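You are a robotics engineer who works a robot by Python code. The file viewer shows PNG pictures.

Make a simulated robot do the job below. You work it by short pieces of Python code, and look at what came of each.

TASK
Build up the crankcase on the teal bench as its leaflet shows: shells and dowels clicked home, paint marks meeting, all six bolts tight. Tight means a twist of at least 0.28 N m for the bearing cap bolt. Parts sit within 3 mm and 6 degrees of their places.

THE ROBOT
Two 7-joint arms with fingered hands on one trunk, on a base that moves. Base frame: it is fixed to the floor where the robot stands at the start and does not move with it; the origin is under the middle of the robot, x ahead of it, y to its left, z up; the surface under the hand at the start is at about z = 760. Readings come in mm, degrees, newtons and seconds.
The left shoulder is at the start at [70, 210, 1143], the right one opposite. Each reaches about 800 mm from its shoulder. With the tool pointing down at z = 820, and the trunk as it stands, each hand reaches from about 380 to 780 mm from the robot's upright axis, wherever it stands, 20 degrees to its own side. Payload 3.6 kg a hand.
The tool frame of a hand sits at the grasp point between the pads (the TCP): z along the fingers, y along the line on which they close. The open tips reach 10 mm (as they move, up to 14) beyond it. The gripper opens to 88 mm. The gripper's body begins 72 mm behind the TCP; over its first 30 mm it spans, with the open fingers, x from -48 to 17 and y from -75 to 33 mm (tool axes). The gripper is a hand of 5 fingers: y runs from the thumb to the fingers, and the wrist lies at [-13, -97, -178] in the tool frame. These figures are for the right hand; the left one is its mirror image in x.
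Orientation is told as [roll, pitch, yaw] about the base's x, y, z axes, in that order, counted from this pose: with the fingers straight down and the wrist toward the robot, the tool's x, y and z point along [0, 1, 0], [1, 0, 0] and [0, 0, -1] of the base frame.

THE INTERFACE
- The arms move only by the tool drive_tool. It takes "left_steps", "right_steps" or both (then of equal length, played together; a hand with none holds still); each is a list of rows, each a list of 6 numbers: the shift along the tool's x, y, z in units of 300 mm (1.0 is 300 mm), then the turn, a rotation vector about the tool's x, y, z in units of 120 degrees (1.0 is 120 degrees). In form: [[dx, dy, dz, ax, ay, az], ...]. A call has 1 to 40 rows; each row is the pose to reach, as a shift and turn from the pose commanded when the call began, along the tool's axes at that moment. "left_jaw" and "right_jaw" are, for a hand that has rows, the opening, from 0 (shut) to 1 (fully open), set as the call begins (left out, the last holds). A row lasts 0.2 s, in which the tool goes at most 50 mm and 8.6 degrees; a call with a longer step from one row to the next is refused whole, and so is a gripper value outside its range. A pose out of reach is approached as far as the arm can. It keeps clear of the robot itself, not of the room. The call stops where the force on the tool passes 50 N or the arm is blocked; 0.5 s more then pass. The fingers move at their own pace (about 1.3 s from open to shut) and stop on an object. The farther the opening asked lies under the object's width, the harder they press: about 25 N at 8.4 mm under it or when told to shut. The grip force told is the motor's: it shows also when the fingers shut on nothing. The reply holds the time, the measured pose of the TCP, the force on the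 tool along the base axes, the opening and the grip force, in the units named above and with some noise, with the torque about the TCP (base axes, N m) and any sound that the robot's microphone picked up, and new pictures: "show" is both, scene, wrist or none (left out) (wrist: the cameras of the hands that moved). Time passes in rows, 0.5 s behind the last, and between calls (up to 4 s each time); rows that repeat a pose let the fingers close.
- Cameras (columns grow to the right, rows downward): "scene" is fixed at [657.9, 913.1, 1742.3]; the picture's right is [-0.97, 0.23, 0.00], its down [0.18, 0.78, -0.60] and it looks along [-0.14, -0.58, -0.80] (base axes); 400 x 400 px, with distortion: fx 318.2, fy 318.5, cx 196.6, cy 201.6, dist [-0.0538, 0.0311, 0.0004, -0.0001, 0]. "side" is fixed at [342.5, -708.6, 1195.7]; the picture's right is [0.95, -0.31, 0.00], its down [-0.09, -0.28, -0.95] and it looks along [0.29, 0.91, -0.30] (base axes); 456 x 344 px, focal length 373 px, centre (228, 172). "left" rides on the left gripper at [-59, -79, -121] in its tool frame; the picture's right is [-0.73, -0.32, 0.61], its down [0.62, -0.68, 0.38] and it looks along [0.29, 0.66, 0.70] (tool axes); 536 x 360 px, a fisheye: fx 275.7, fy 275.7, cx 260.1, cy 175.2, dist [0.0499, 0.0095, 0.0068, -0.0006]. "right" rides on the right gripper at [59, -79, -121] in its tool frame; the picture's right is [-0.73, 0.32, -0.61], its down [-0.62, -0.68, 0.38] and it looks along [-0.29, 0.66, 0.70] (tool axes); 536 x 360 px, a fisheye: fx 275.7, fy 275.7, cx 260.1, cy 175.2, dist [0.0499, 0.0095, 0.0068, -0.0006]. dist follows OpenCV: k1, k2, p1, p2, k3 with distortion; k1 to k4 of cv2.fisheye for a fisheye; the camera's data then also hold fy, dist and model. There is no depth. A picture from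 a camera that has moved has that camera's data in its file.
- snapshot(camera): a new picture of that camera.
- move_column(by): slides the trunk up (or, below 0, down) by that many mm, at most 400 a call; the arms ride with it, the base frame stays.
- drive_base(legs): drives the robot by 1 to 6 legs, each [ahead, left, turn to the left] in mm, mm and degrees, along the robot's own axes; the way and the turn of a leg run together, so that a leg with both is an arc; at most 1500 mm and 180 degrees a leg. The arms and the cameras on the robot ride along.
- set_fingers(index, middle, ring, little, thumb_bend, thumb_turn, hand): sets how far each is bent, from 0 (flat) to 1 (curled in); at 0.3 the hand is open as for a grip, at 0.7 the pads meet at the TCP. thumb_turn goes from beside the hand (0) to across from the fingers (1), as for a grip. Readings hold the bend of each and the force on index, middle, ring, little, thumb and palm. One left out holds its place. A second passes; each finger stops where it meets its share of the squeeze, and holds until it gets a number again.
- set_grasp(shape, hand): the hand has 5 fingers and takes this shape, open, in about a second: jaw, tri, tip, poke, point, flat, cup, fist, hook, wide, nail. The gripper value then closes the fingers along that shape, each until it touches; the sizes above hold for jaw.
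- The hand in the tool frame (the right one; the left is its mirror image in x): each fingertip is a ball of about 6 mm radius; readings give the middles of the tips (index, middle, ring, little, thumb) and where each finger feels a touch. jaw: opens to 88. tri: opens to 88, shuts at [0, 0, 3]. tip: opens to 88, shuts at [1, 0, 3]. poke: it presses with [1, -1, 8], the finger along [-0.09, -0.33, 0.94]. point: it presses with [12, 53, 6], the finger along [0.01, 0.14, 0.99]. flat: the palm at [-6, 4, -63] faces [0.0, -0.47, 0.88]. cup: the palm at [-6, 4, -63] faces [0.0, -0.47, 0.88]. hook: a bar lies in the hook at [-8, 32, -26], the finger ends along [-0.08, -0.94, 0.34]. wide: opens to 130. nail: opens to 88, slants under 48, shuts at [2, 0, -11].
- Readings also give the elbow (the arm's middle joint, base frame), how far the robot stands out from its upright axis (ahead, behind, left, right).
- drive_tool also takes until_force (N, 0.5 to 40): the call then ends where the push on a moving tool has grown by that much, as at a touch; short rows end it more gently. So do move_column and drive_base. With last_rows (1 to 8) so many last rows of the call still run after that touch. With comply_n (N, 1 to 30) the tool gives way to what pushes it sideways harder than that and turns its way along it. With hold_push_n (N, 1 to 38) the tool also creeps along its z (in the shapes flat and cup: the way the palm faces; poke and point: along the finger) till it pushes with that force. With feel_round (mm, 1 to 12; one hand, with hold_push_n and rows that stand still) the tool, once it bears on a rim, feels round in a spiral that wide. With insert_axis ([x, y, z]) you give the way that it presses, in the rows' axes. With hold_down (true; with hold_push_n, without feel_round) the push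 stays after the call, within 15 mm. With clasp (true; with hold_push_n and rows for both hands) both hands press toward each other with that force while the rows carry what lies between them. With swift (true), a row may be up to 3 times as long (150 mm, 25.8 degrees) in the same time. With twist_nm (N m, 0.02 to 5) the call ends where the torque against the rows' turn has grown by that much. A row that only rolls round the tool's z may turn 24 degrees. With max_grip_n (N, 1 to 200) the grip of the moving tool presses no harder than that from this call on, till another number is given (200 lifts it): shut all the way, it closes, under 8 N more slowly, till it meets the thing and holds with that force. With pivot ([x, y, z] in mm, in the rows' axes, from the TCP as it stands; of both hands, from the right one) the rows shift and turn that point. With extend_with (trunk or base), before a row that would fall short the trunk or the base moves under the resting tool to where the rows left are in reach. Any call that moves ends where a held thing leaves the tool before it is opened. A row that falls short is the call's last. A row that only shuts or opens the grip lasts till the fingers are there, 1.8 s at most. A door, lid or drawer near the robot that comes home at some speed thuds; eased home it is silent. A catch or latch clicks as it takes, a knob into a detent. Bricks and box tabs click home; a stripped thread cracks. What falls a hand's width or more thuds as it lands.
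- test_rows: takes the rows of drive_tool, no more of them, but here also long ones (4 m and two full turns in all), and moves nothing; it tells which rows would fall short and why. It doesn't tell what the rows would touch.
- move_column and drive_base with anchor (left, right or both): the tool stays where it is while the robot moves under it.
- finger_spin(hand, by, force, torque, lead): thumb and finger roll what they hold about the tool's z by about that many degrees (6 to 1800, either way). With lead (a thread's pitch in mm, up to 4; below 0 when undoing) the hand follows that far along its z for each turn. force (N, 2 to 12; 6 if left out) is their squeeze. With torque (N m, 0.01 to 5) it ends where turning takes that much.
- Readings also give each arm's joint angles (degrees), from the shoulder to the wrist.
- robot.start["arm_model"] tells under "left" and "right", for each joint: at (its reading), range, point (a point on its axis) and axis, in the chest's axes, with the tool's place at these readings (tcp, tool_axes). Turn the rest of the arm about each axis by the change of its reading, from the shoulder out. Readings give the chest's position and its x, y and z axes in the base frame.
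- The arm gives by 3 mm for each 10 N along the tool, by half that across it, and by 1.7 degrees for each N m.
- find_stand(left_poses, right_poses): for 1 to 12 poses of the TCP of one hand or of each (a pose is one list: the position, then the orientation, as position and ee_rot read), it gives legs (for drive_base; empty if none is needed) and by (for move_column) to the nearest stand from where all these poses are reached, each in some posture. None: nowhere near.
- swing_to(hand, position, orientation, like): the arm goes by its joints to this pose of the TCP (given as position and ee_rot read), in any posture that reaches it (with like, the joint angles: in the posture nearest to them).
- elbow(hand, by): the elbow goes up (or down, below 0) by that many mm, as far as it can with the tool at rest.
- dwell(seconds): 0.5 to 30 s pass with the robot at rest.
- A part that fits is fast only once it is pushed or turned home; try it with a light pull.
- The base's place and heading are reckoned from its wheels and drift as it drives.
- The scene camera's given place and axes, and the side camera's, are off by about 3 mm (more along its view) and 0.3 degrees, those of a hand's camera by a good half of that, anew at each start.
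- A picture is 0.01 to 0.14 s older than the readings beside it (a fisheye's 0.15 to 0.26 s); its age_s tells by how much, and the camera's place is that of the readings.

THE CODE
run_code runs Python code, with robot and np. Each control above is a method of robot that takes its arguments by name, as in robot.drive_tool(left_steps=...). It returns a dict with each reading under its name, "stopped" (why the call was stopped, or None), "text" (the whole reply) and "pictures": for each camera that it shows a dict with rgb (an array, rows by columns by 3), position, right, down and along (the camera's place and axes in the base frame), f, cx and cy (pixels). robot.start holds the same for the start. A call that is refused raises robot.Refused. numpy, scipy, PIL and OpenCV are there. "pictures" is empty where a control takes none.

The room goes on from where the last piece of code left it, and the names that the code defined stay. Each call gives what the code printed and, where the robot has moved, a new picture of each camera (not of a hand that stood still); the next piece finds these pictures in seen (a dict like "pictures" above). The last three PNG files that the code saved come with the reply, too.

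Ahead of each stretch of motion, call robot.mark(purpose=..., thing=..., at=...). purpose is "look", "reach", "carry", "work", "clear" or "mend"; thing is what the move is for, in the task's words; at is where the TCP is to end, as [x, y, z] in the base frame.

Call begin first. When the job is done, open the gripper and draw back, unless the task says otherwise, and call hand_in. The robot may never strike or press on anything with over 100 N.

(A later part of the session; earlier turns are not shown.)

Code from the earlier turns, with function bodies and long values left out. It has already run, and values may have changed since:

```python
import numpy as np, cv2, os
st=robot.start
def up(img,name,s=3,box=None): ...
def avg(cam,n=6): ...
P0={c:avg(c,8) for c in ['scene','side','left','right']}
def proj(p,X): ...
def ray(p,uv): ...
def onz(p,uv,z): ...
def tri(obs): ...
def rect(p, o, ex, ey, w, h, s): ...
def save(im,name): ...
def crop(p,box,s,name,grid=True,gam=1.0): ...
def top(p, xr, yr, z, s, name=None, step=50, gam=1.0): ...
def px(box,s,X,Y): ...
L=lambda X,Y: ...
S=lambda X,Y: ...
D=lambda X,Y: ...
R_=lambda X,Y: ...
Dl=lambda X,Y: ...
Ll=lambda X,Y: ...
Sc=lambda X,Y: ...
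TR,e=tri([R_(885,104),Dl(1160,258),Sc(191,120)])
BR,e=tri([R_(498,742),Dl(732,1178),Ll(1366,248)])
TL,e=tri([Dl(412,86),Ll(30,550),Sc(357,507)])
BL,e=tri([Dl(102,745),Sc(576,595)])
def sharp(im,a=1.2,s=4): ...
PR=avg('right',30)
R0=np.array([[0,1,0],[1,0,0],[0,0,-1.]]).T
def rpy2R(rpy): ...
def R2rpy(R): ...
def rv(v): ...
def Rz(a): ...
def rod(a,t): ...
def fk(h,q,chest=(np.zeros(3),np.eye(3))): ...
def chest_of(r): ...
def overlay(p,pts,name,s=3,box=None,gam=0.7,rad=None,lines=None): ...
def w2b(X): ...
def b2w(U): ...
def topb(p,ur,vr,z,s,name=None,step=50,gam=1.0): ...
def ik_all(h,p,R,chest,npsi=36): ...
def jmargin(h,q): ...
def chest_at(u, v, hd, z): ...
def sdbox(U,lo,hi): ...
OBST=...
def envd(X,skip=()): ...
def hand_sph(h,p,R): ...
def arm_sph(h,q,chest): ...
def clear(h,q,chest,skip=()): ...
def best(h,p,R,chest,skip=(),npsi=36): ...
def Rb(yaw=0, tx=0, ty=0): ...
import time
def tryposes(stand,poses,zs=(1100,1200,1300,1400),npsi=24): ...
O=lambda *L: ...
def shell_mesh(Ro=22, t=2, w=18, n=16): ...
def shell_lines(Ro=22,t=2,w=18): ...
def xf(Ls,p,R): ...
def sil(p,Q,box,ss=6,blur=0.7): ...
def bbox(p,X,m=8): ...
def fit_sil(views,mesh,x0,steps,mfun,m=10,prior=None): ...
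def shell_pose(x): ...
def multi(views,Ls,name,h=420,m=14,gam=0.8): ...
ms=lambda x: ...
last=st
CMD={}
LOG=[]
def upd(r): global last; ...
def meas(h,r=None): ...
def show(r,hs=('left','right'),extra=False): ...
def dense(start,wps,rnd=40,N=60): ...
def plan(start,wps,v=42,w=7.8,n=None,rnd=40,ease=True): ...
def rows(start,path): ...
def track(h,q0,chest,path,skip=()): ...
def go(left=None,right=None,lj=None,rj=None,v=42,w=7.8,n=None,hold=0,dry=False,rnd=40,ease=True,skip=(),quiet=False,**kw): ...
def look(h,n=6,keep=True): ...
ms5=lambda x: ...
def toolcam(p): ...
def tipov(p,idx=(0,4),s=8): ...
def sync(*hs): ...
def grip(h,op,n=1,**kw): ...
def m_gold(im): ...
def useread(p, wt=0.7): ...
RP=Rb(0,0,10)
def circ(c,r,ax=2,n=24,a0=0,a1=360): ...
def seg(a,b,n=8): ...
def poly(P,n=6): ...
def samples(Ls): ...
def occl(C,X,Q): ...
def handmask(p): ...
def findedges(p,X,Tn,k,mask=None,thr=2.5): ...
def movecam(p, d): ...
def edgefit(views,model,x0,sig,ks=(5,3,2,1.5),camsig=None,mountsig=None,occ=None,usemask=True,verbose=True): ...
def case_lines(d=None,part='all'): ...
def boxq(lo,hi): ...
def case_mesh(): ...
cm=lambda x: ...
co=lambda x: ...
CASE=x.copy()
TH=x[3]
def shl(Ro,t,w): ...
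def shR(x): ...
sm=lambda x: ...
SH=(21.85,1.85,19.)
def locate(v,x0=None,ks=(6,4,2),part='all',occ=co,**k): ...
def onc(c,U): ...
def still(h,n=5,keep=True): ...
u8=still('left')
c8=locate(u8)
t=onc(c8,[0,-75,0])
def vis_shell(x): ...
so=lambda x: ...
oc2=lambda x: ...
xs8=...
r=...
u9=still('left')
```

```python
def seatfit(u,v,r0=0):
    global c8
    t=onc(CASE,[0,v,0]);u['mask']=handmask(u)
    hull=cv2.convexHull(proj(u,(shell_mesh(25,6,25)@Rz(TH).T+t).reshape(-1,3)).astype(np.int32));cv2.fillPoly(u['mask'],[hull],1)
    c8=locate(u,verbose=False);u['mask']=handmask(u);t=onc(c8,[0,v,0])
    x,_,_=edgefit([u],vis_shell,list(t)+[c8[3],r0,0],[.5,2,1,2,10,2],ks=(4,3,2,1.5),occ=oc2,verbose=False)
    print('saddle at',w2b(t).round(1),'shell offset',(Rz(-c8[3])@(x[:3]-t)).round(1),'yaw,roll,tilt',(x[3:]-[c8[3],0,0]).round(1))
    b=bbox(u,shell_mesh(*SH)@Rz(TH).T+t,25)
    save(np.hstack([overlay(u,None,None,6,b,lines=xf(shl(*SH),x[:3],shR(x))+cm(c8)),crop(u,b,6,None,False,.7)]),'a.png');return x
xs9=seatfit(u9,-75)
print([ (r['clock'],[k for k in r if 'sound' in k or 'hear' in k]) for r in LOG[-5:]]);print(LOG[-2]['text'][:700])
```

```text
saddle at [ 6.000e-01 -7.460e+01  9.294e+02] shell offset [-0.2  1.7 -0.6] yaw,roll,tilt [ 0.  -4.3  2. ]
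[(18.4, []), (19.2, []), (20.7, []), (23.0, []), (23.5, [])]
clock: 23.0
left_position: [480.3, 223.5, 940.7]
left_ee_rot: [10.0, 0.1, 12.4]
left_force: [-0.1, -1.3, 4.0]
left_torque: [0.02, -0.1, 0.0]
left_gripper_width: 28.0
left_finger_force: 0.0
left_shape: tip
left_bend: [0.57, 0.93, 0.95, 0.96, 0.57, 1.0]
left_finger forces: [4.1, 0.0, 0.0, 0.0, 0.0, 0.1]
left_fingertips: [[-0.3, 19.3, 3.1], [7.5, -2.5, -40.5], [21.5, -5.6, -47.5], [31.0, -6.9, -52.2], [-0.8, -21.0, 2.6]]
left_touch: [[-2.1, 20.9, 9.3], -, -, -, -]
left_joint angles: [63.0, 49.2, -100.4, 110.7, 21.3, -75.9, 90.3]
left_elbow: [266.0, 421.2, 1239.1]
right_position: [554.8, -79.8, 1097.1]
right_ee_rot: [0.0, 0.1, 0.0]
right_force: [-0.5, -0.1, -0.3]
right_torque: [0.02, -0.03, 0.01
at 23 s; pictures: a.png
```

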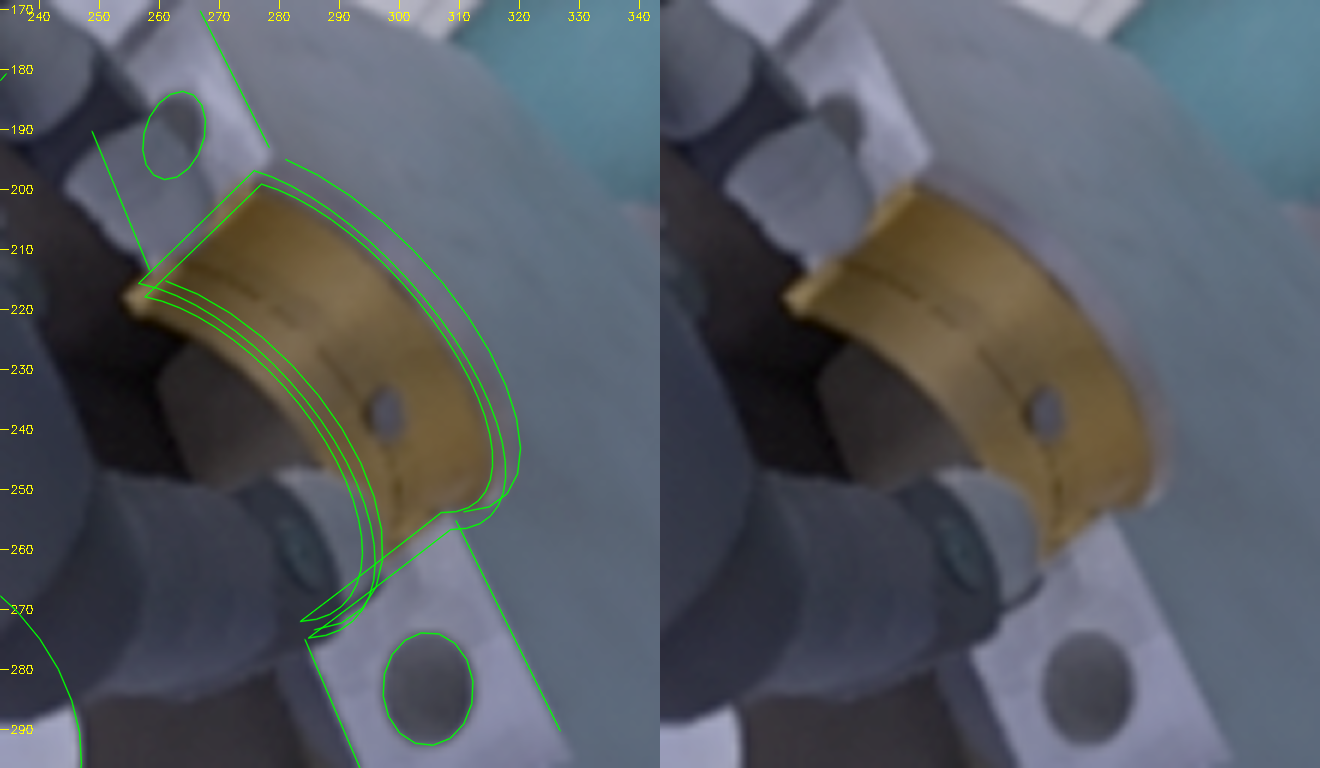

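```python
SH=(21.85,1.85,19.8)
sync('left')
go(left=[(b2w([0.9,-73.5,943]),RP)],quiet=True)
r=grip('left',0.0,max_grip_n=5)
r=go(left=[(b2w([0.9,-73.5,926]),RP),(b2w([0.9,-73.5,914]),RP)],v=4,ease=False,rnd=0,until_force=4)
u=still('left');show(last,['left'],True);xs9=seatfit(u,-75)
crop(look('side',keep=False),(145,125,200,180),14,'b.png')
```

```text
t 26.1 stopped: None
left pos [479.3 228.6 942.7] bench [  2.8 -71.6 942.7] rot [10.0, 0.2, 12.4] F [0.9, -0.5, 0.3] T [-0.01, 0.02, 0.03] w 0.0 gf 4.8 ff [0.1, 0.1, 0.1, 0.0, 0.1, 0.0] 
   q [63.1, 50.1, -100.3, 111.4, 21.5, -75.8, 89.9] clear 35.0 case
   tips [[-2.2, 1.4, 3.1], [8.1, -2.7, -41.2], [20.7, -6.2, -50.1], [30.5, -7.2, -54.1], [0.0, -6.5, 1.8]] bend [0.7, 0.95, 0.97, 0.98, 0.7, 1.0]
   left_mean force : [0.35, 0.11, -0.26]
   right_mean force : [0.03, -0.11, 0.06]
   left joints allow a turn about the tool's z of : [60.0, -80.0]
t 28.2 stopped: stopped in row 8 (left hand): the force on the tool changed by as much as was asked; the commanded pose now lies on the row's line, as far along as the tool got
left pos [478.1 226.9 920.9] bench [  1.2 -73.  920.9] rot [10.1, 0.1, 12.4] F [0.7, -0.5, 0.3] T [0.04, 0.0, 0.0] w 0.0 gf 5.3 ff [0.1, 0.0, 0.0, 0.0, 0.0, 0.1] 
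   q [60.7, 48.7, -100.4, 108.3, 19.4, -74.0, 90.8] clear 15.0 case
   left joints allow a turn about the tool's z of : [60.0, -10.0]
   stopped in row 8 (left hand) : the force on the tool changed by as much as was asked; the commanded pose now lies on the row's line, as far along as the tool got
t 28.7 stopped: None
left pos [478.1 226.9 921. ] bench [  1.2 -73.  921. ] rot [10.1, 0.0, 12.4] F [0.1, -0.7, -0.3] T [0.0, 0.02, 0.01] w 0.0 gf 5.2 ff [0.0, 0.1, 0.0, 0.0, 0.1, 0.0] 
   q [60.7, 48.7, -100.4, 108.3, 19.3, -74.0, 90.8] clear 15.0 case
   tips [[-2.2, 1.4, 3.1], [7.7, -1.6, -48.3], [20.2, -5.1, -54.0], [31.0, -5.6, -58.3], [1.6, -5.8, 2.1]] bend [0.7, 1.0, 1.0, 1.0, 0.7, 1.0]
   left_mean force : [-0.36, 0.31, 0.17]
   right_mean force : [-0.34, -0.23, -0.26]
   _dw : True
saddle at [ 6.000e-01 -7.510e+01  9.289e+02] shell offset [0.3 1.9 0. ] yaw,roll,tilt [1.4 2.5 0.8]
at 29 s; pictures: scene, left, side, a.png, b.png
```

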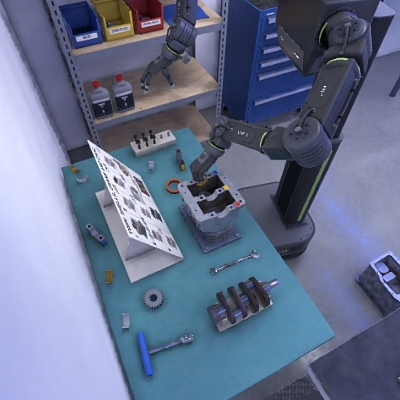

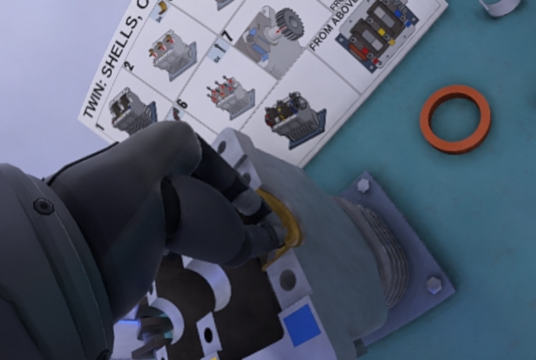

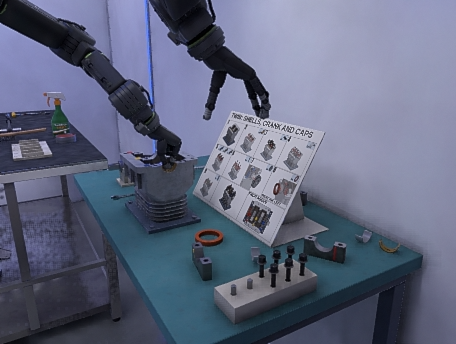

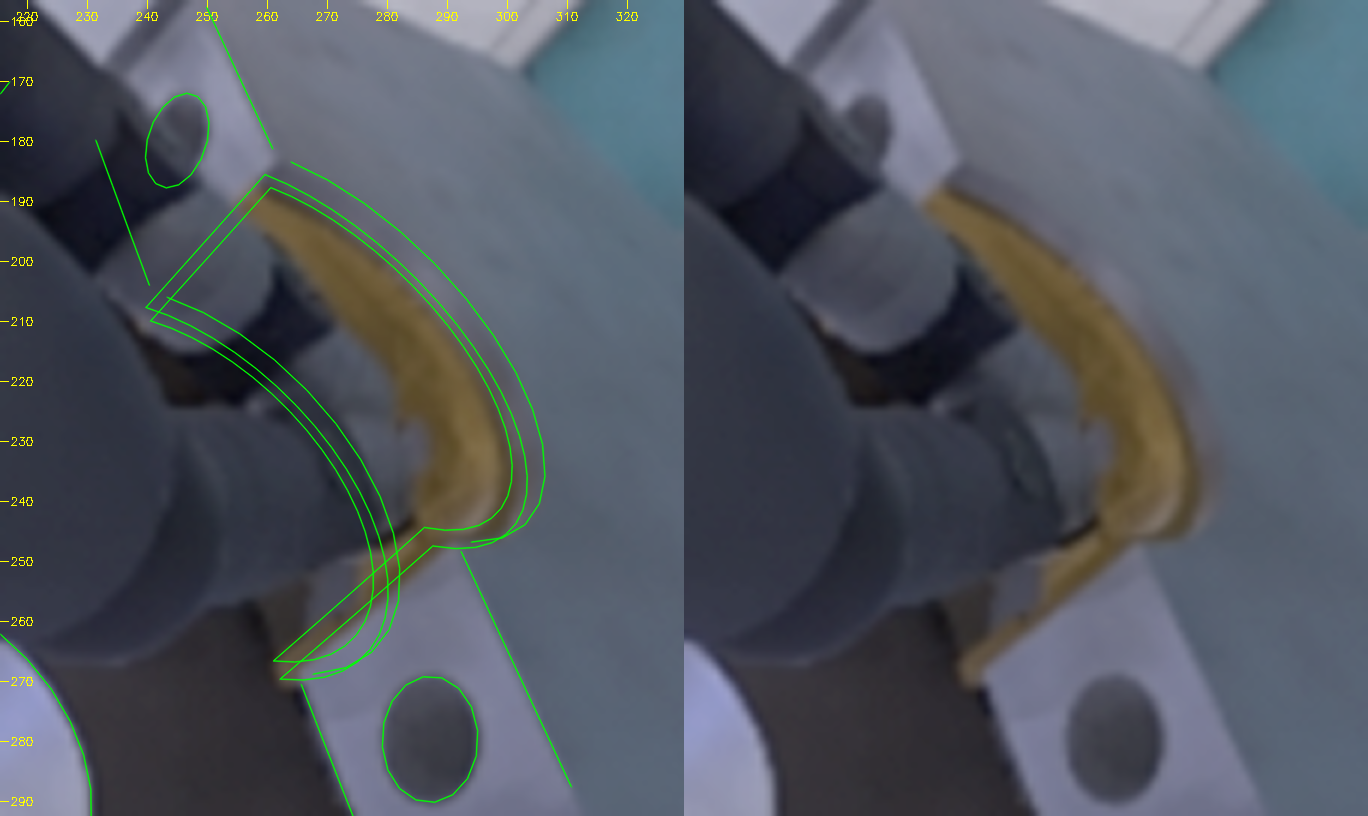

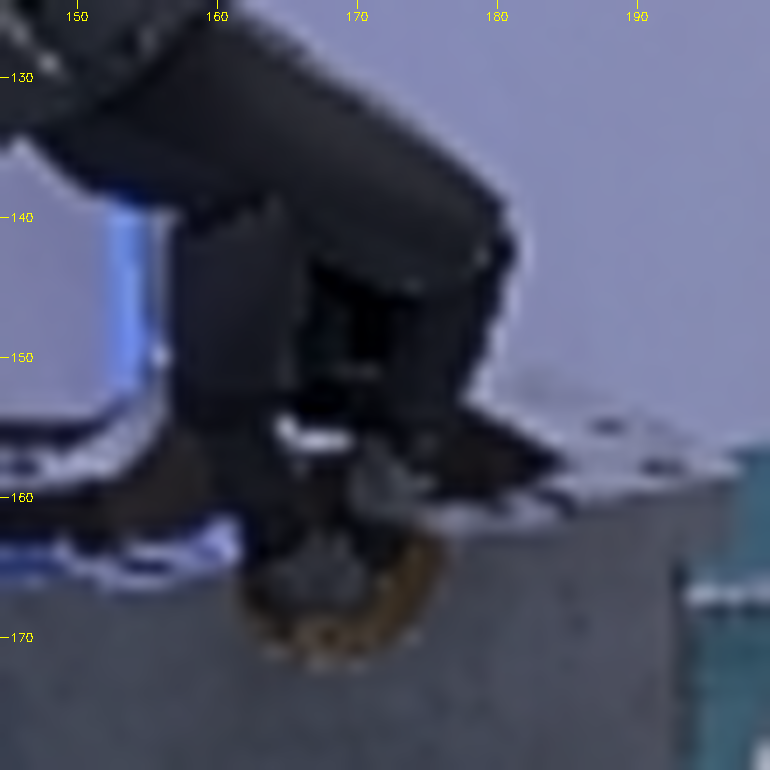

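```python
sync('left');p,R=CMD['left'];dv=Rz(TH)[:,1]
r=go(left=[(p-[0,0,1.5],R),(p-[0,0,1.5]-2.6*dv,R)],v=1,ease=False,rnd=0,hold_push_n=4)
u=still('left');show(last,['left'],True);xs9=seatfit(u,-75)
```

```text
t 30.0 stopped: None
left pos [478.  226.1 921.2] bench [  1.  -73.8 921.2] rot [10.1, 0.0, 12.4] F [-1.5, 1.0, 5.4] T [-0.03, 0.04, -0.03] w 0.0 gf 5.3 ff [0.0, 0.0, 0.1, 0.0, 0.0, 0.0] 
   q [60.5, 48.2, -100.3, 107.9, 19.3, -74.1, 90.8] clear 16.0 case
   left joints allow a turn about the tool's z of : [60.0, -10.0]
   heard : snap
t 30.5 stopped: None
left pos [478.1 225.  921.3] bench [ 8.000e-01 -7.490e+01  9.213e+02] rot [10.1, 0.0, 12.3] F [-1.2, -0.7, 4.3] T [0.01, 0.01, 0.02] w 0.0 gf 5.2 ff [0.0, 0.1, 0.0, 0.0, 0.1, 0.0] 
   q [60.5, 48.2, -100.2, 107.9, 19.3, -74.1, 90.8] clear 17.0 case
   tips [[-2.2, 1.4, 3.1], [7.7, -1.6, -48.3], [20.2, -5.1, -54.0], [31.0, -5.6, -58.3], [1.6, -5.8, 2.1]] bend [0.7, 1.0, 1.0, 1.0, 0.7, 1.0]
   left_mean force : [-1.47, -0.16, 4.8]
   right_mean force : [-0.08, -0.49, -0.4]
   _dw : True
saddle at [-2.000e-01 -7.470e+01  9.294e+02] shell offset [-0.1 -0.4 -0.1] yaw,roll,tilt [1.2 0.1 0.8]
at 31 s; pictures: scene, left, side, a.png
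```

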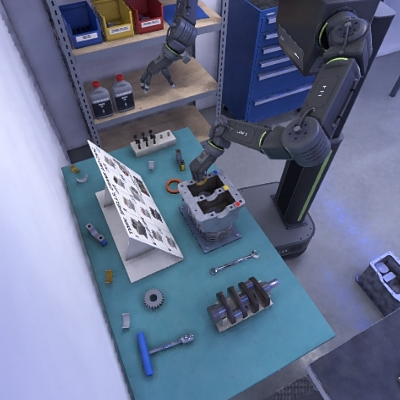

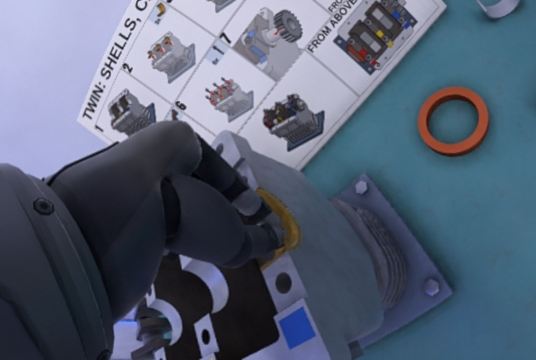

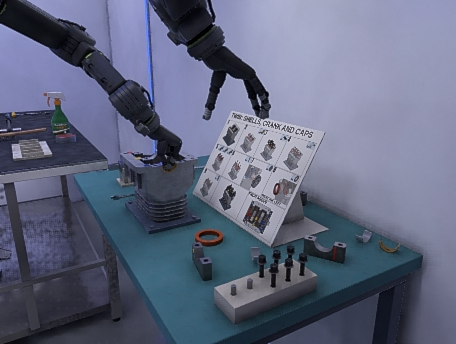

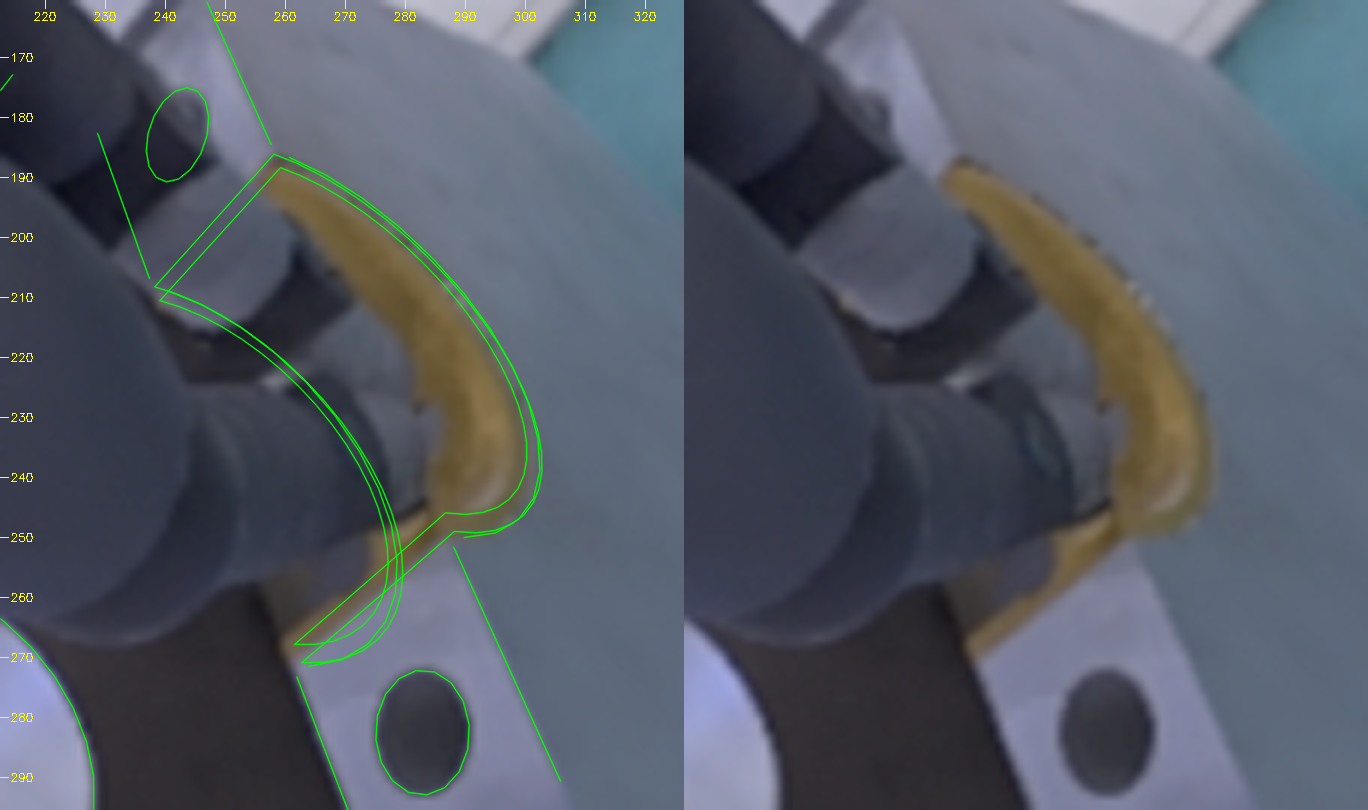

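```python
S1=look('scene',keep=False)
ch0=chest_of(st);ch1=chest_of(last)
def boxl(lo,hi): 
    return [np.vstack([q,q[:1]]) for q in boxq(lo,hi)]
bl=boxl([-60,-140,-200],[165,140,100])
a=overlay(P0['scene'],None,None,5,(240,0,400,270),lines=xf(bl,*ch0)+boxl([-267,-267,0],[267,267,250])[:])
b=overlay(S1,None,None,5,(240,0,400,270),lines=xf(bl,*ch1)+boxl([-260,-110,250],[-60,110,760]))
save(np.hstack([a,b]),'a.png')
```

```text
at 31 s; pictures: a.png
```

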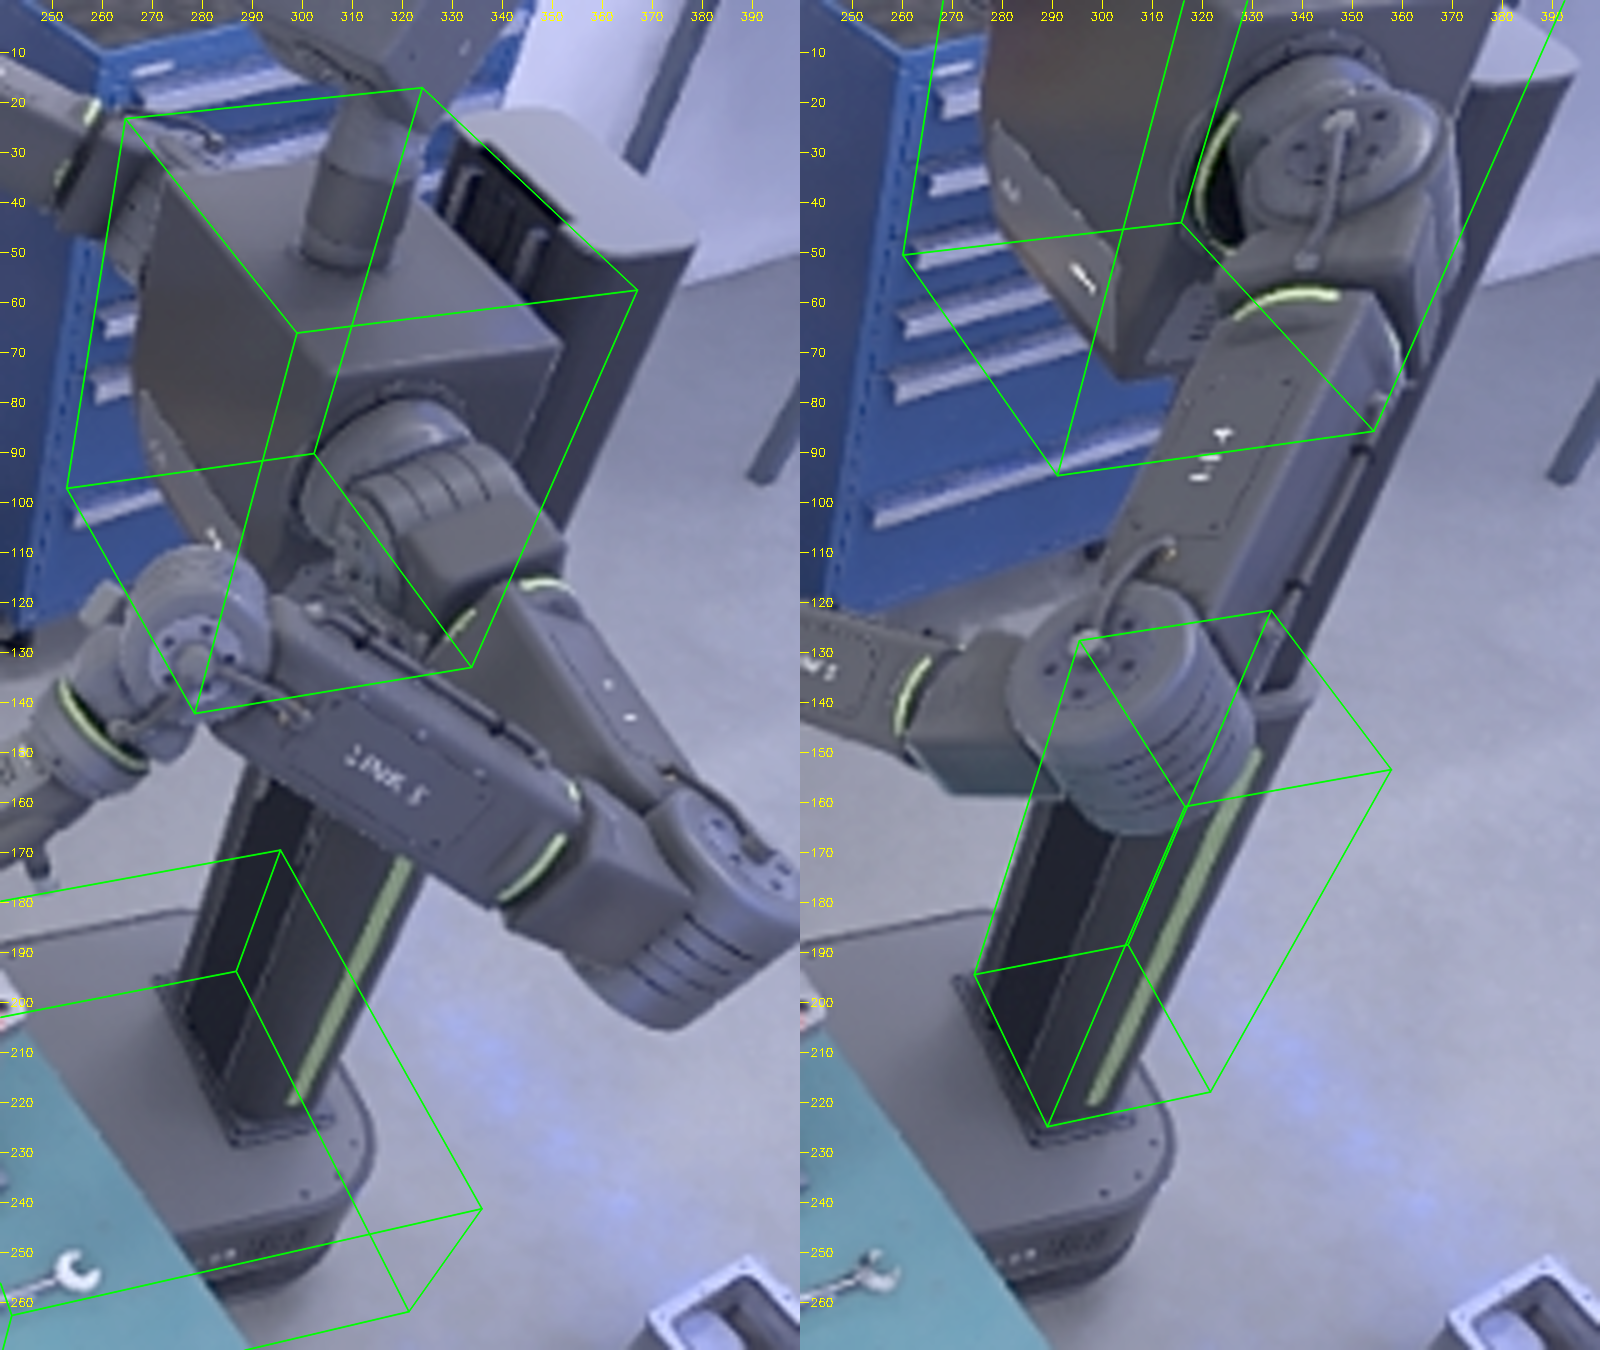

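```python
def clear(h,q,chest,skip=()):
    X,r=arm_sph(h,q,chest);D=envd(X,skip)
    Xc=(X[4:]-chest[0])@chest[1];D2={k:(v-r).min() for k,v in D.items()}
    D2['self']=min((sdbox(Xc,[-20,-130,-175],[145,130,80])-r[4:]).min(),(sdbox(Xc,[-200,-100,-1000],[-75,100,100])-r[4:]).min(),(sdbox(Xc,[-20,-80,100],[150,80,380])-r[4:]).min())
    k=min(D2,key=D2.get);return D2[k],k
OBST['case']=([-86,-86,760],[86,86,934])
S0=P0['scene']
def sb(X,Y,z):  # from the earlier bench top view (old frame) back to the picture, then onto height z
    w=np.array([500-Y/1.25,650-X/1.25,762])@Rz(13).T+[464.217,298.113,0];return w2b(onz(S0,proj(S0,w)[0],z))
for nm,a,b,z in [('g3',(729,117),(783,132),781),('s3',(524,122),(581,137),781),('blue',(945,148),(1028,117),797),('g2',(1380,148),(1437,130),781)]:
    A,B=sb(*a,z),sb(*b,z);print(nm,((A+B)/2).round(),np.degrees(np.arctan2(*(B-A)[[1,0]])).round(),np.linalg.norm(A-B).round())
print([w2b(x).round() for x in (TL,TR,BL,BR)], sb(600,68,760),sb(1400,76,760),sb(600,58,760))
poses=[
('pR-75','right',[0,-75,945],O((0,0,0)),('case',)),
('pR0','right',[0,0,945],O((0,0,0)),('case',)),
('pR75','right',[0,75,945],O((0,0,0)),('case',)),
('pL-75','left',[0,-75,945],O((0,0,0)),('case',)),
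('pL0','left',[0,0,945],O((0,0,0)),('case',)),
('pL75','left',[0,75,945],O((0,0,0)),('case',)),
('g2','right',[392,-468,778],O((-66,0,15),(-66,0,0)),()),
('g3','left',[402,55,778],O((-103,0,15),(-103,0,25),(-103,-20,20),(-103,20,20)),()),
('s3','left',[397,218,772],O((-15,0,0),(-15,0,-25),(-15,0,25),(-15,0,-45),(-15,0,45)),()),
('blue','left',[395,-107,792],O((-68,0,0),(-68,20,0),(-68,-20,0),(-68,20,-15),(-68,0,-15),(-68,-20,-15)),()),
]
t=time.time()
print(' '*18,[p[0] for p in poses])
for u_ in (-330,-270,-210):
  for v_ in (-150,-50,50,150):
    for hd in (0,-25,-50):
        o=tryposes((u_,v_,hd),poses,zs=(1120,1210,1300,1400),npsi=18)
        print((u_,v_,hd),' '.join('  --   ' if bb is None else '%3d/%2d '%(min(bb[0][1],99),bb[0][3]) for nm,bb in o))
print(time.time()-t)
```

```text
g3 [401.  60. 781.] -105.0 44.0
s3 [395. 219. 781.] -104.0 46.0
blue [ 396. -110.  797.] -69.0 68.0
g2 [ 396. -452.  781.] -72.0 47.0
[array([ 298.,  102., 1024.]), array([ 308., -318., 1021.]), array([150., 102., 764.]), array([ 153., -325.,  764.])] [446.28340474 174.62601439 760.        ] [ 448.41576674 -466.73798174  760.        ] [454.29943799 174.73241217 760.        ]
                   ['pR-75', 'pR0', 'pR75', 'pL-75', 'pL0', 'pL75', 'g2', 'g3', 's3', 'blue']
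(-330, -150, 0)  38/15   39/ 6    --     67/13   78/18   58/18   36/25    --     15/29    --   
(-330, -150, -25)  54/ 9   24/ 1    --     40/13   52/11   60/13    --     17/16   15/34  -39/14 
(-330, -150, -50)  34/ 2    --      --     97/ 6   99/ 0   99/ 2    --     16/17   15/30    0/ 4 
(-330, -50, 0)  69/11   38/13   38/ 9   39/11   68/12   70/17    --      --     15/31    --   
(-330, -50, -25)  32/14   60/11   42/ 4   63/ 3   34/14   49/11    --     30/26   15/35  -41/25 
(-330, -50, -50)  56/13   38/ 5    --     40/12   85/ 8   99/ 0    --     30/39   15/38  -10/23 
(-330, 50, 0)  71/16   69/12   39/11   39/ 9   39/12   69/11    --      --     15/21    --   
(-330, 50, -25)  79/16   51/16   66/10   65/10   66/ 1   26/16    --     30/34   15/28  -42/30 
(-330, 50, -50)  99/21   58/15   40/ 9   14/ 2   34/10   46/ 9    --     30/47   15/44  -15/32 
(-330, 150, 0)  60/18   78/18   67/13    --     39/ 6   39/15    --      --      --      --   
(-330, 150, -25)  99/20   99/16   61/16   99/ 8   75/14   44/ 3    --     31/32   15/22    --   
(-330, 150, -50)  99/25   65/22   73/16   99/10   15/ 1   27/ 7    --     31/25   15/39  -10/23 
(-270, -150, 0)  13/ 9    8/ 5    --     55/17   61/13   53/12   36/26   11/13   15/32  -42/ 6 
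(-270, -150, -25)  42/10   47/ 4    --     55/10   87/ 8   99/ 6    --     30/33   15/29   -6/14 
(-270, -150, -50)  56/11   35/ 1    --     68/ 4    --      --      --     29/14   15/22    0/24 
(-270, -50, 0)  56/13   25/10    4/ 9   37/10   56/15   56/14   36/28   31/26   15/34  -45/ 3 
(-270, -50, -25)  24/18   52/ 9   24/ 7   53/ 3   52/12   73/ 8    --     30/31   15/28  -11/ 2 
(-270, -50, -50)  52/17   56/12   27/ 5   20/12   59/ 5   87/ 1    --     30/39   15/27   -1/21 
(-270, 50, 0)  56/14   56/14   38/10    2/ 9   24/10   56/13   27/36   31/19   15/23    --   
(-270, 50, -25)  64/18   37/18   53/ 9   10/ 7   56/ 1   52/ 9    --     31/37   15/37   -5/35 
(-270, 50, -50)  75/18   53/16   53/11   -2/ 1   14/ 9   54/ 7    --     31/33   15/38   -1/31 
(-270, 150, 0)  55/12   61/13   55/16    --      7/ 5   12/ 9    --      --     15/19    --   
(-270, 150, -25)  99/21   66/18   50/18   52/ 3   21/ 8  -11/ 0    --     31/20   15/28  -20/32 
(-270, 150, -50)  99/23   42/20   58/16   79/10   22/ 1   14/ 6    --     31/35   15/34   -5/18 
(-210, -150, 0)   7/10  -34/ 8    --     50/14   57/ 9   48/ 9   36/23   30/28   15/26  -21/15 
(-210, -150, -25)  28/ 9   43/ 1    --     45/10   71/ 7   99/ 6   36/20   30/21   15/29   -1/41 
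(-210, -150, -50)  40/11    9/ 5  -57/ 0    --      --      --      --     29/31   15/28    4/11 
(-210, -50, 0)  32/16    7/11  -27/10    9/13   41/17   52/11   36/23   31/25   15/34  -23/30 
(-210, -50, -25)  52/11   37/ 9   54/ 0   27/ 4   44/12   61/ 9   34/26   31/37   15/26   -1/19 
(-210, -50, -50)  49/17   53/10   25/ 4   -9/10   32/ 3    --      --     30/41   15/34    4/16 
(-210, 50, 0)  52/11   42/17   10/12  -28/10    5/11   31/16   33/29   31/31   15/23  -27/22 
(-210, 50, -25)  53/18   26/21   46/10  -44/ 5   21/ 1   38/10    --     31/41   15/34   -1/ 9 
(-210, 50, -50)  46/20   52/17   53/10  -14/ 0  -13/ 8   33/ 3    --     31/34   15/36    6/ 6 
(-210, 150, 0)  52/ 9   41/ 9   51/14   30/ 0  -36/ 8    6/10   14/35   31/25   15/19    --   
(-210, 150, -25)  73/15   55/16   41/21    --    -34/ 4  -20/14    --     31/23   15/26   -4/25 
(-210, 150, -50)  99/22   57/19   52/17   41/ 4  -16/ 3  -20/ 5    --     31/31   15/26    5/27 
14.875019311904907
at 31 s; pictures: none, as the robot has not moved
```

```python
for uv in [(220,240.5),(240,249),(258,256.5)]: print(w2b(onz(P0['right'],uv,0)).round())
for uv in [(184,88),(215,107),(245,127)]: print('bench back edge',w2b(onz(P0['right'],uv,760)).round())
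M=(-272,-55,0)
for z in (1120,1170,1220,1270):
    ch=chest_at(*M,z);print(z)
    for o in [(-72,0,0),(-72,0,15),(-72,15,15),(-72,-15,15),(-72,0,25)]: print('  g2',o,best('right',b2w([396,-452,779]),Rb(*o),ch))
    for o in [(-105,0,15),(-105,0,25),(-105,-20,20),(-105,20,20),(-105,-20,30)]: print('  g3',o,best('left',b2w([401,60,779]),Rb(*o),ch))
```

```text
[ 449. -894.    0.]
[  449. -1021.     0.]
[  450. -1144.     0.]
bench back edge [ 438. -339.  760.]
bench back edge [ 440. -427.  760.]
bench back edge [ 439. -519.  760.]
1120
  g2 (-72, 0, 0) (np.float64(0.8539318736721317), 0, 'leaf', 11, array([  75.,   25.,  -96.,   33., -126.,   70.,  -88.]))
  g2 (-72, 0, 15) (np.float64(9.945284554974549), 15, 'leaf', 18, array([  74.,   39.,  -96.,   56., -134.,   63.,  -67.]))
  g2 (-72, 15, 15) (np.float64(14.322363173322426), 22, 'wall', 21, array([ 73.,  38., -87.,  46.,  63., -60.,  95.]))
  g2 (-72, -15, 15) (np.float64(-8.21359354374524), -17, 'leaf', 10, array([  70.,   37.,  -93.,   60., -154.,   71.,  -59.]))
  g2 (-72, 0, 25) (np.float64(11.716743868286365), 18, 'leaf', 21, array([ 65.,  44., -82.,  65.,  33., -60., 120.]))
  g3 (-105, 0, 15) None
  g3 (-105, 0, 25) (np.float64(20.030128944615864), 33, 'sup1', 24, array([  80.,   13., -122.,   26.,  -14.,   56.,   53.]))
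  g3 (-105, -20, 20) None
  g3 (-105, 20, 20) (np.float64(-6.722648042098094), -16, 'leaf', 21, array([ 75.,  12., -87.,  35., -81.,  60.,  82.]))
  g3 (-105, -20, 30) None
1170
  g2 (-72, 0, 0) None
  g2 (-72, 0, 15) (np.float64(8.728499260915198), 12, 'leaf', 21, array([  64.,   34.,  -84.,   47., -143.,   59.,  -71.]))
  g2 (-72, 15, 15) (np.float64(14.407584409099979), 23, 'wall', 21, array([ 59.,  29., -54.,  34.,  39., -60.,  85.]))
  g2 (-72, -15, 15) (np.float64(-9.246625091156888), -20, 'leaf', 16, array([ 65.,  31., -93.,  49.,  23., -65., 123.]))
  g2 (-72, 0, 25) (np.float64(11.776619057743385), 18, 'leaf', 23, array([ 50.,  37., -58.,  56.,  18., -58., 111.]))
  g3 (-105, 0, 15) None
  g3 (-105, 0, 25) None
  g3 (-105, -20, 20) None
  g3 (-105, 20, 20) None
  g3 (-105, -20, 30) None
1220
  g2 (-72, 0, 0) None
  g2 (-72, 0, 15) (np.float64(5.984421313390014), 7, 'leaf', 22, array([  61.,   25.,  -84.,   29., -142.,   49.,  -73.]))
  g2 (-72, 15, 15) None
  g2 (-72, -15, 15) (np.float64(-11.521542618207155), -25, 'leaf', 26, array([ 60.,  22., -93.,  31.,  22., -55., 124.]))
  g2 (-72, 0, 25) (np.float64(11.795028580962423), 18, 'leaf', 34, array([ 53.,  32., -72.,  43.,  22., -47., 118.]))
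  g3 (-105, 0, 15) None
  g3 (-105, 0, 25) None
  g3 (-105, -20, 20) None
  g3 (-105, 20, 20) None
  g3 (-105, -20, 30) None
1270
  g2 (-72, 0, 0) None
  g2 (-72, 0, 15) None
  g2 (-72, 15, 15) None
  g2 (-72, -15, 15) None
  g2 (-72, 0, 25) None
  g3 (-105, 0, 15) None
  g3 (-105, 0, 25) None
  g3 (-105, -20, 20) None
  g3 (-105, 20, 20) None
  g3 (-105, -20, 30) None
at 31 s; pictures: none, as the robot has not moved
```

```python
# refine the fixed cameras on the crankcase
FIX={}
for c in ('scene','side'):
    p=P0[c];p['mask']=np.zeros(p['rgb'].shape[:2],np.uint8)
    if c=='scene': cv2.fillPoly(p['mask'],[np.array([[209,174],[222,160],[250,165],[232,182],[224,186],[216,192],[210,184]])],1)
    x,vv,y=edgefit([p],cm,CASE,[.5,.5,.5,.05],ks=(3,2,1.5),camsig=(2.5,.25),occ=co);print(y[4:].round(2));FIX[c]=vv[0]
def fixed(c,n=6):
    p=avg(c,n)
    for k in ('position','right','down','along'): p[k]=FIX[c][k]
    return p
def msb(x): return shell_mesh(*SH)@Rz(TH+x[2]).T+b2w([x[0],x[1],781.8])
for v in ([PR],[FIX['side']],[FIX['scene']]):
    print(fit_sil(v,msb,[390,-460,-68],[1,1,2],m_gold,m=6))
print(fit_sil([FIX['scene']],msb,[401,60,-105],[1,1,2],m_gold,m=6))
OBST['case']=([-86,-86,760],[86,86,934])
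_envd=envd
def envd(X,skip=()):
    D=_envd(X,skip);D['wall']=D['wall']-3;return D
for M in [(-272,-55,0),(-250,-55,0)]:
  for z in (1130,1190):
    ch=chest_at(*M,z);print(M,z)
    for o in [(-70,0,20),(-70,0,30),(-70,0,40),(110,0,-25),(110,0,-35)]: print('  g2',o,(best('right',b2w([390,-462,779]),Rb(*o),ch) or [0])[1:])
    for o in [(-105,0,25),(-105,0,35),(-105,0,45)]: print('  g3',o,(best('left',b2w([398,60,779]),Rb(*o),ch) or [0])[1:])
```

```text
fit [461.45 297.98 929.95  12.24] sd [0.5  0.5  0.5  0.05] [(332, 0.14)]
[ 0.82 -1.23 -1.66  0.35  0.2   0.18]
fit [461.44 298.01 930.05  12.24] sd [0.5  0.5  0.5  0.05] [(387, 0.25)]
[-0.38  0.73 -0.56  0.08  0.03 -0.1 ]
(array([ 384.98016881, -470.79772588,  -62.43722303]), np.float64(12.46745942361115))
(array([ 388.8499608 , -468.97575014,  -62.27489399]), np.float64(19.08172229580716))
(array([ 387.27259847, -471.54180672,  -68.58497035]), np.float64(5.926978076842618))
(array([ 396.00682185,   53.34158053, -110.73168588]), np.float64(0.7243116480958596))
(-272, -55, 0) 1130
  g2 (-70, 0, 20) (27, 'leaf', 21, array([ 66.,  44., -83.,  62.,  36., -60., 113.]))
  g2 (-70, 0, 30) (26, 'bench', 23, array([  85.,   44., -124.,   68.,   41.,  -44.,  144.]))
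  g2 (-70, 0, 40) (18, 'bench', 25, array([ 67.,  51., -96.,  72.,  21., -45., 147.]))
  g2 (110, 0, -25) []
  g2 (110, 0, -35) []
  g3 (-105, 0, 25) (30, 'sup1', 24, array([  79.,   12., -122.,   26.,  -14.,   55.,   52.]))
  g3 (-105, 0, 35) (26, 'sup1', 23, array([  82.,   21., -124.,   45.,   -6.,   39.,   40.]))
  g3 (-105, 0, 45) (23, 'sup1', 22, array([  82.,   25., -125.,   54.,    9.,   30.,   19.]))
(-272, -55, 0) 1190
  g2 (-70, 0, 20) (27, 'leaf', 25, array([ 51.,  35., -60.,  50.,  21., -56., 105.]))
  g2 (-70, 0, 30) (26, 'bench', 25, array([  75.,   39., -121.,   56.,   37.,  -38.,  147.]))
  g2 (-70, 0, 40) (18, 'bench', 20, array([ 60.,  45., -95.,  60.,  15., -38., 152.]))
  g2 (110, 0, -25) []
  g2 (110, 0, -35) []
  g3 (-105, 0, 25) []
  g3 (-105, 0, 35) (26, 'sup1', 19, array([  70.,   11., -122.,   21.,   -2.,   48.,   33.]))
  g3 (-105, 0, 45) (24, 'sup1', 24, array([  72.,   18., -123.,   37.,   12.,   36.,   14.]))
(-250, -55, 0) 1130
  g2 (-70, 0, 20) (26, 'leaf', 22, array([ 72.,  48., -96.,  70.,  40., -59., 121.]))
  g2 (-70, 0, 30) (26, 'bench', 21, array([  87.,   48., -126.,   75.,   37.,  -46.,  148.]))
  g2 (-70, 0, 40) (18, 'bench', 23, array([ 66.,  55., -96.,  78.,  18., -47., 149.]))
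  g2 (110, 0, -25) []
  g2 (110, 0, -35) []
  g3 (-105, 0, 25) (30, 'sup1', 24, array([  83.,   20., -123.,   45.,  -16.,   46.,   54.]))
  g3 (-105, 0, 35) (26, 'sup1', 22, array([  84.,   26., -125.,   56.,   -7.,   33.,   40.]))
  g3 (-105, 0, 45) (23, 'sup1', 21, array([  84.,   29., -126.,   63.,   11.,   25.,   16.]))
(-250, -55, 0) 1190
  g2 (-70, 0, 20) (27, 'leaf', 21, array([ 46.,  39., -57.,  59.,  19., -60., 107.]))
  g2 (-70, 0, 30) (26, 'bench', 20, array([  76.,   43., -122.,   65.,   33.,  -41.,  152.]))
  g2 (-70, 0, 40) (18, 'bench', 25, array([ 51.,  49., -80.,  67.,  10., -43., 147.]))
  g2 (110, 0, -25) []
  g2 (110, 0, -35) []
  g3 (-105, 0, 25) (31, 'sup1', 22, array([  72.,   12., -122.,   24.,  -12.,   52.,   46.]))
  g3 (-105, 0, 35) (26, 'sup1', 24, array([  75.,   20., -123.,   42.,   -2.,   37.,   32.]))
  g3 (-105, 0, 45) (24, 'sup1', 23, array([  74.,   24., -124.,   50.,   15.,   29.,    9.]))
at 31 s; pictures: none, as the robot has not moved
```

```python
M=(-255,-55,0)
def sim(h,q,ch,start,wps,skip=(),**k):
    path=plan(start,wps,**k);o=track(h,q,ch,path,skip);print('   ',h,len(path),o);return o['q'],path[-1]
def rob2w(ch,X,R=None):
    return (ch[0]*[1,1,0]+ch[1]@np.array(X,float), None if R is None else ch[1]@R)
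chn=(np.array([2.2,.5,1342.]),np.eye(3));chM1=chest_at(*M,1342);chM2=chest_at(*M,1162)
Rr0=Rz(-40)@R0;Rl0=Rz(-15)@R0@rv([0,15,0])
qr,_=sim('right',last['right_joint angles'],chest_of(last),meas('right'),[([455,-302,1137],Rr0)])
ql,_=sim('left',last['left_joint angles'],chest_of(last),meas('left'),[(b2w([0,-75,985]),RP),([490,270,1110],Rl0)],skip=('case',))
sr=rob2w(chM2,[453,-302,957],Rr0);sl=rob2w(chM2,[488,270,930],Rl0);print(w2b(sr[0]),w2b(sl[0]),clear('right',qr,chM2),clear('left',ql,chM2))
RG2=Rb(-63,0,25);RG3=Rb(-108,0,35)
q,s=sim('right',qr,chM2,sr,[(b2w([300,-470,900]),Rb(-55,0,15)),(b2w([375,-472,830]),RG2)])
q,s=sim('right',q,chM2,s,[(b2w([387,-470,779]),RG2)])
q,s=sim('left',ql,chM2,sl,[(b2w([350,190,880]),Rb(-80,0,30)),(b2w([385,70,825]),RG3)])
q,s=sim('left',q,chM2,s,[(b2w([396,53,779]),RG3)])
```

```text
right 8 {'worst': (202, 'self', 5), 'jm': 0, 'err': np.float64(0.4), 'q': array([ 122.,   63., -133.,  130.,   55.,  -81.,  111.])}
    left 7 {'worst': (190, 'sup1', 0), 'jm': 3, 'err': np.float64(0.1), 'q': array([ 81.,  70., -92., 125.,  44., -66.,  46.])}
[ 198. -357.  957.] [233. 215. 930.] (np.float64(60.20804556030822), 'leaf') (np.float64(87.21226547450922), 'leaf')
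    right 8 {'worst': (38, 'leaf', 3), 'jm': 1, 'err': np.float64(0.2), 'q': array([  83.,   55., -113.,   78.,   40.,  -48.,  127.])}
    right 3 {'worst': (28, 'bench', 2), 'jm': 34, 'err': np.float64(0.2), 'q': array([  76.,   48., -113.,   67.,   38.,  -41.,  130.])}
    left 14 {'worst': (25, 'sup1', 13), 'jm': 18, 'err': np.float64(0.3), 'q': array([  67.,   32.,  -83.,   59.,  123.,  -46., -117.])}
    left 3 {'worst': (18, 'sup1', 2), 'jm': 34, 'err': np.float64(0.0), 'q': array([  63.,   23.,  -81.,   45.,  125.,  -47., -126.])}
at 31 s; pictures: none, as the robot has not moved
```

```python
robot.mark(purpose='clear',thing='gold bearing shell',at=[490,270,1110])
sync('left','right')
go(left=[(b2w([0,-75,985]),RP),([490,270,1110],Rl0)],right=[([455,-302,1137],Rr0)])
robot.mark(purpose='reach',thing='gold bearing shells',at=list(b2w([387,-470,779])))
r=upd(robot.set_grasp(shape='tip',hand='right'));show(r,['right'],True)
def leg_to(u,v,hd):
    x,y,h=last['robot x, y, heading'];t=b2w([u,v,0]);dh=TH+hd-h
    d=Rz(-h)@(t-[x,y,0]);a=np.radians(dh)
    # an arc: the way is driven in the turning frame
    if abs(a)>1e-4: d=np.linalg.solve(np.array([[np.sin(a),np.cos(a)-1],[1-np.cos(a),np.sin(a)]])/a,d[:2])
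    return [float(d[0]),float(d[1]),float(dh)]
lg=leg_to(*M);print(lg)
r=upd(robot.drive_base(legs=[lg]));show(r);print(r['robot x, y, heading'],w2b(r['robot x, y, heading'][:2]+[0]))
```

```text
t 33.4 stopped: None
left pos [ 490.7  269.6 1108.5] bench [  22.6  -33.9 1108.5] rot [14.7, -0.3, -15.1] F [0.1, 0.4, 0.4] T [0.01, 0.02, 0.01] w 0.0 gf 4.3 ff [0.0, 0.0, 0.1, 0.0, 0.1, 0.0] 
   q [82.8, 69.9, -93.9, 125.8, 44.2, -65.5, 47.2] clear 201.0 case
right pos [ 454.5 -299.9 1138. ] bench [-133.5 -582.8 1138. ] rot [-0.2, 0.0, -39.9] F [0.4, 0.1, 0.4] T [0.0, 0.0, 0.02] w 87.7 gf 0.1 ff [0.0, 0.0, 0.1, 0.0, 0.0, 0.1] 
   q [123.1, 63.4, -133.6, 130.7, 55.7, -81.4, 110.3] clear 201.0 self
   left joints allow a turn about the tool's z of : [130.0, -20.0]
   right joints allow a turn about the tool's z of : [20.0, -170.0]
t 34.3 stopped: None
right pos [ 454.3 -300.1 1138.1] bench [-133.7 -583.  1138.1] rot [-0.2, 0.0, -39.9] F [0.7, -0.6, 1.2] T [0.01, -0.02, 0.0] w 86.1 gf 0.1 ff [0.0, 0.0, 0.0, 0.0, 0.1, 0.0] 
   q [123.1, 63.5, -133.6, 130.7, 55.7, -81.4, 110.3] clear 201.0 self
   tips [[0.8, 48.5, 1.5], [-8.4, -3.1, -35.7], [-20.7, -6.2, -41.7], [-29.2, -6.8, -47.2], [-0.3, -49.7, 0.5]] bend [0.31, 0.9, 0.92, 0.93, 0.33, 0.97]
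[241.08071513574805, 165.29212549107314, 12.237509007379657]
t 37.1 stopped: None
left pos [ 646.8  555.6 1109.5] bench [ 235.8  212.5 1109.5] rot [14.7, -0.3, -3.0] F [0.2, 0.4, -0.3] T [0.02, 0.01, 0.0] w 0.0 gf 4.8 ff [0.0, 0.0, 0.0, 0.0, 0.0, 0.1] 
   q [82.8, 69.9, -93.9, 125.8, 44.2, -65.5, 47.2] clear 147.0 leaf
right pos [ 732.7   -9.7 1138.1] bench [ 199.9 -358.2 1138.1] rot [-0.1, 0.0, -27.9] F [-0.3, -0.3, 0.3] T [-0.02, -0.01, 0.0] w 86.1 gf 0.1 ff [0.0, 0.0, 0.0, 0.1, 0.0, 0.1] 
   q [123.1, 63.5, -133.6, 130.7, 55.6, -81.4, 110.3] clear 166.0 leaf
[227.3, 190.9, 11.9] [-251.49368453  -55.03002368    0.        ]
at 37 s; pictures: scene, right, left, side
```

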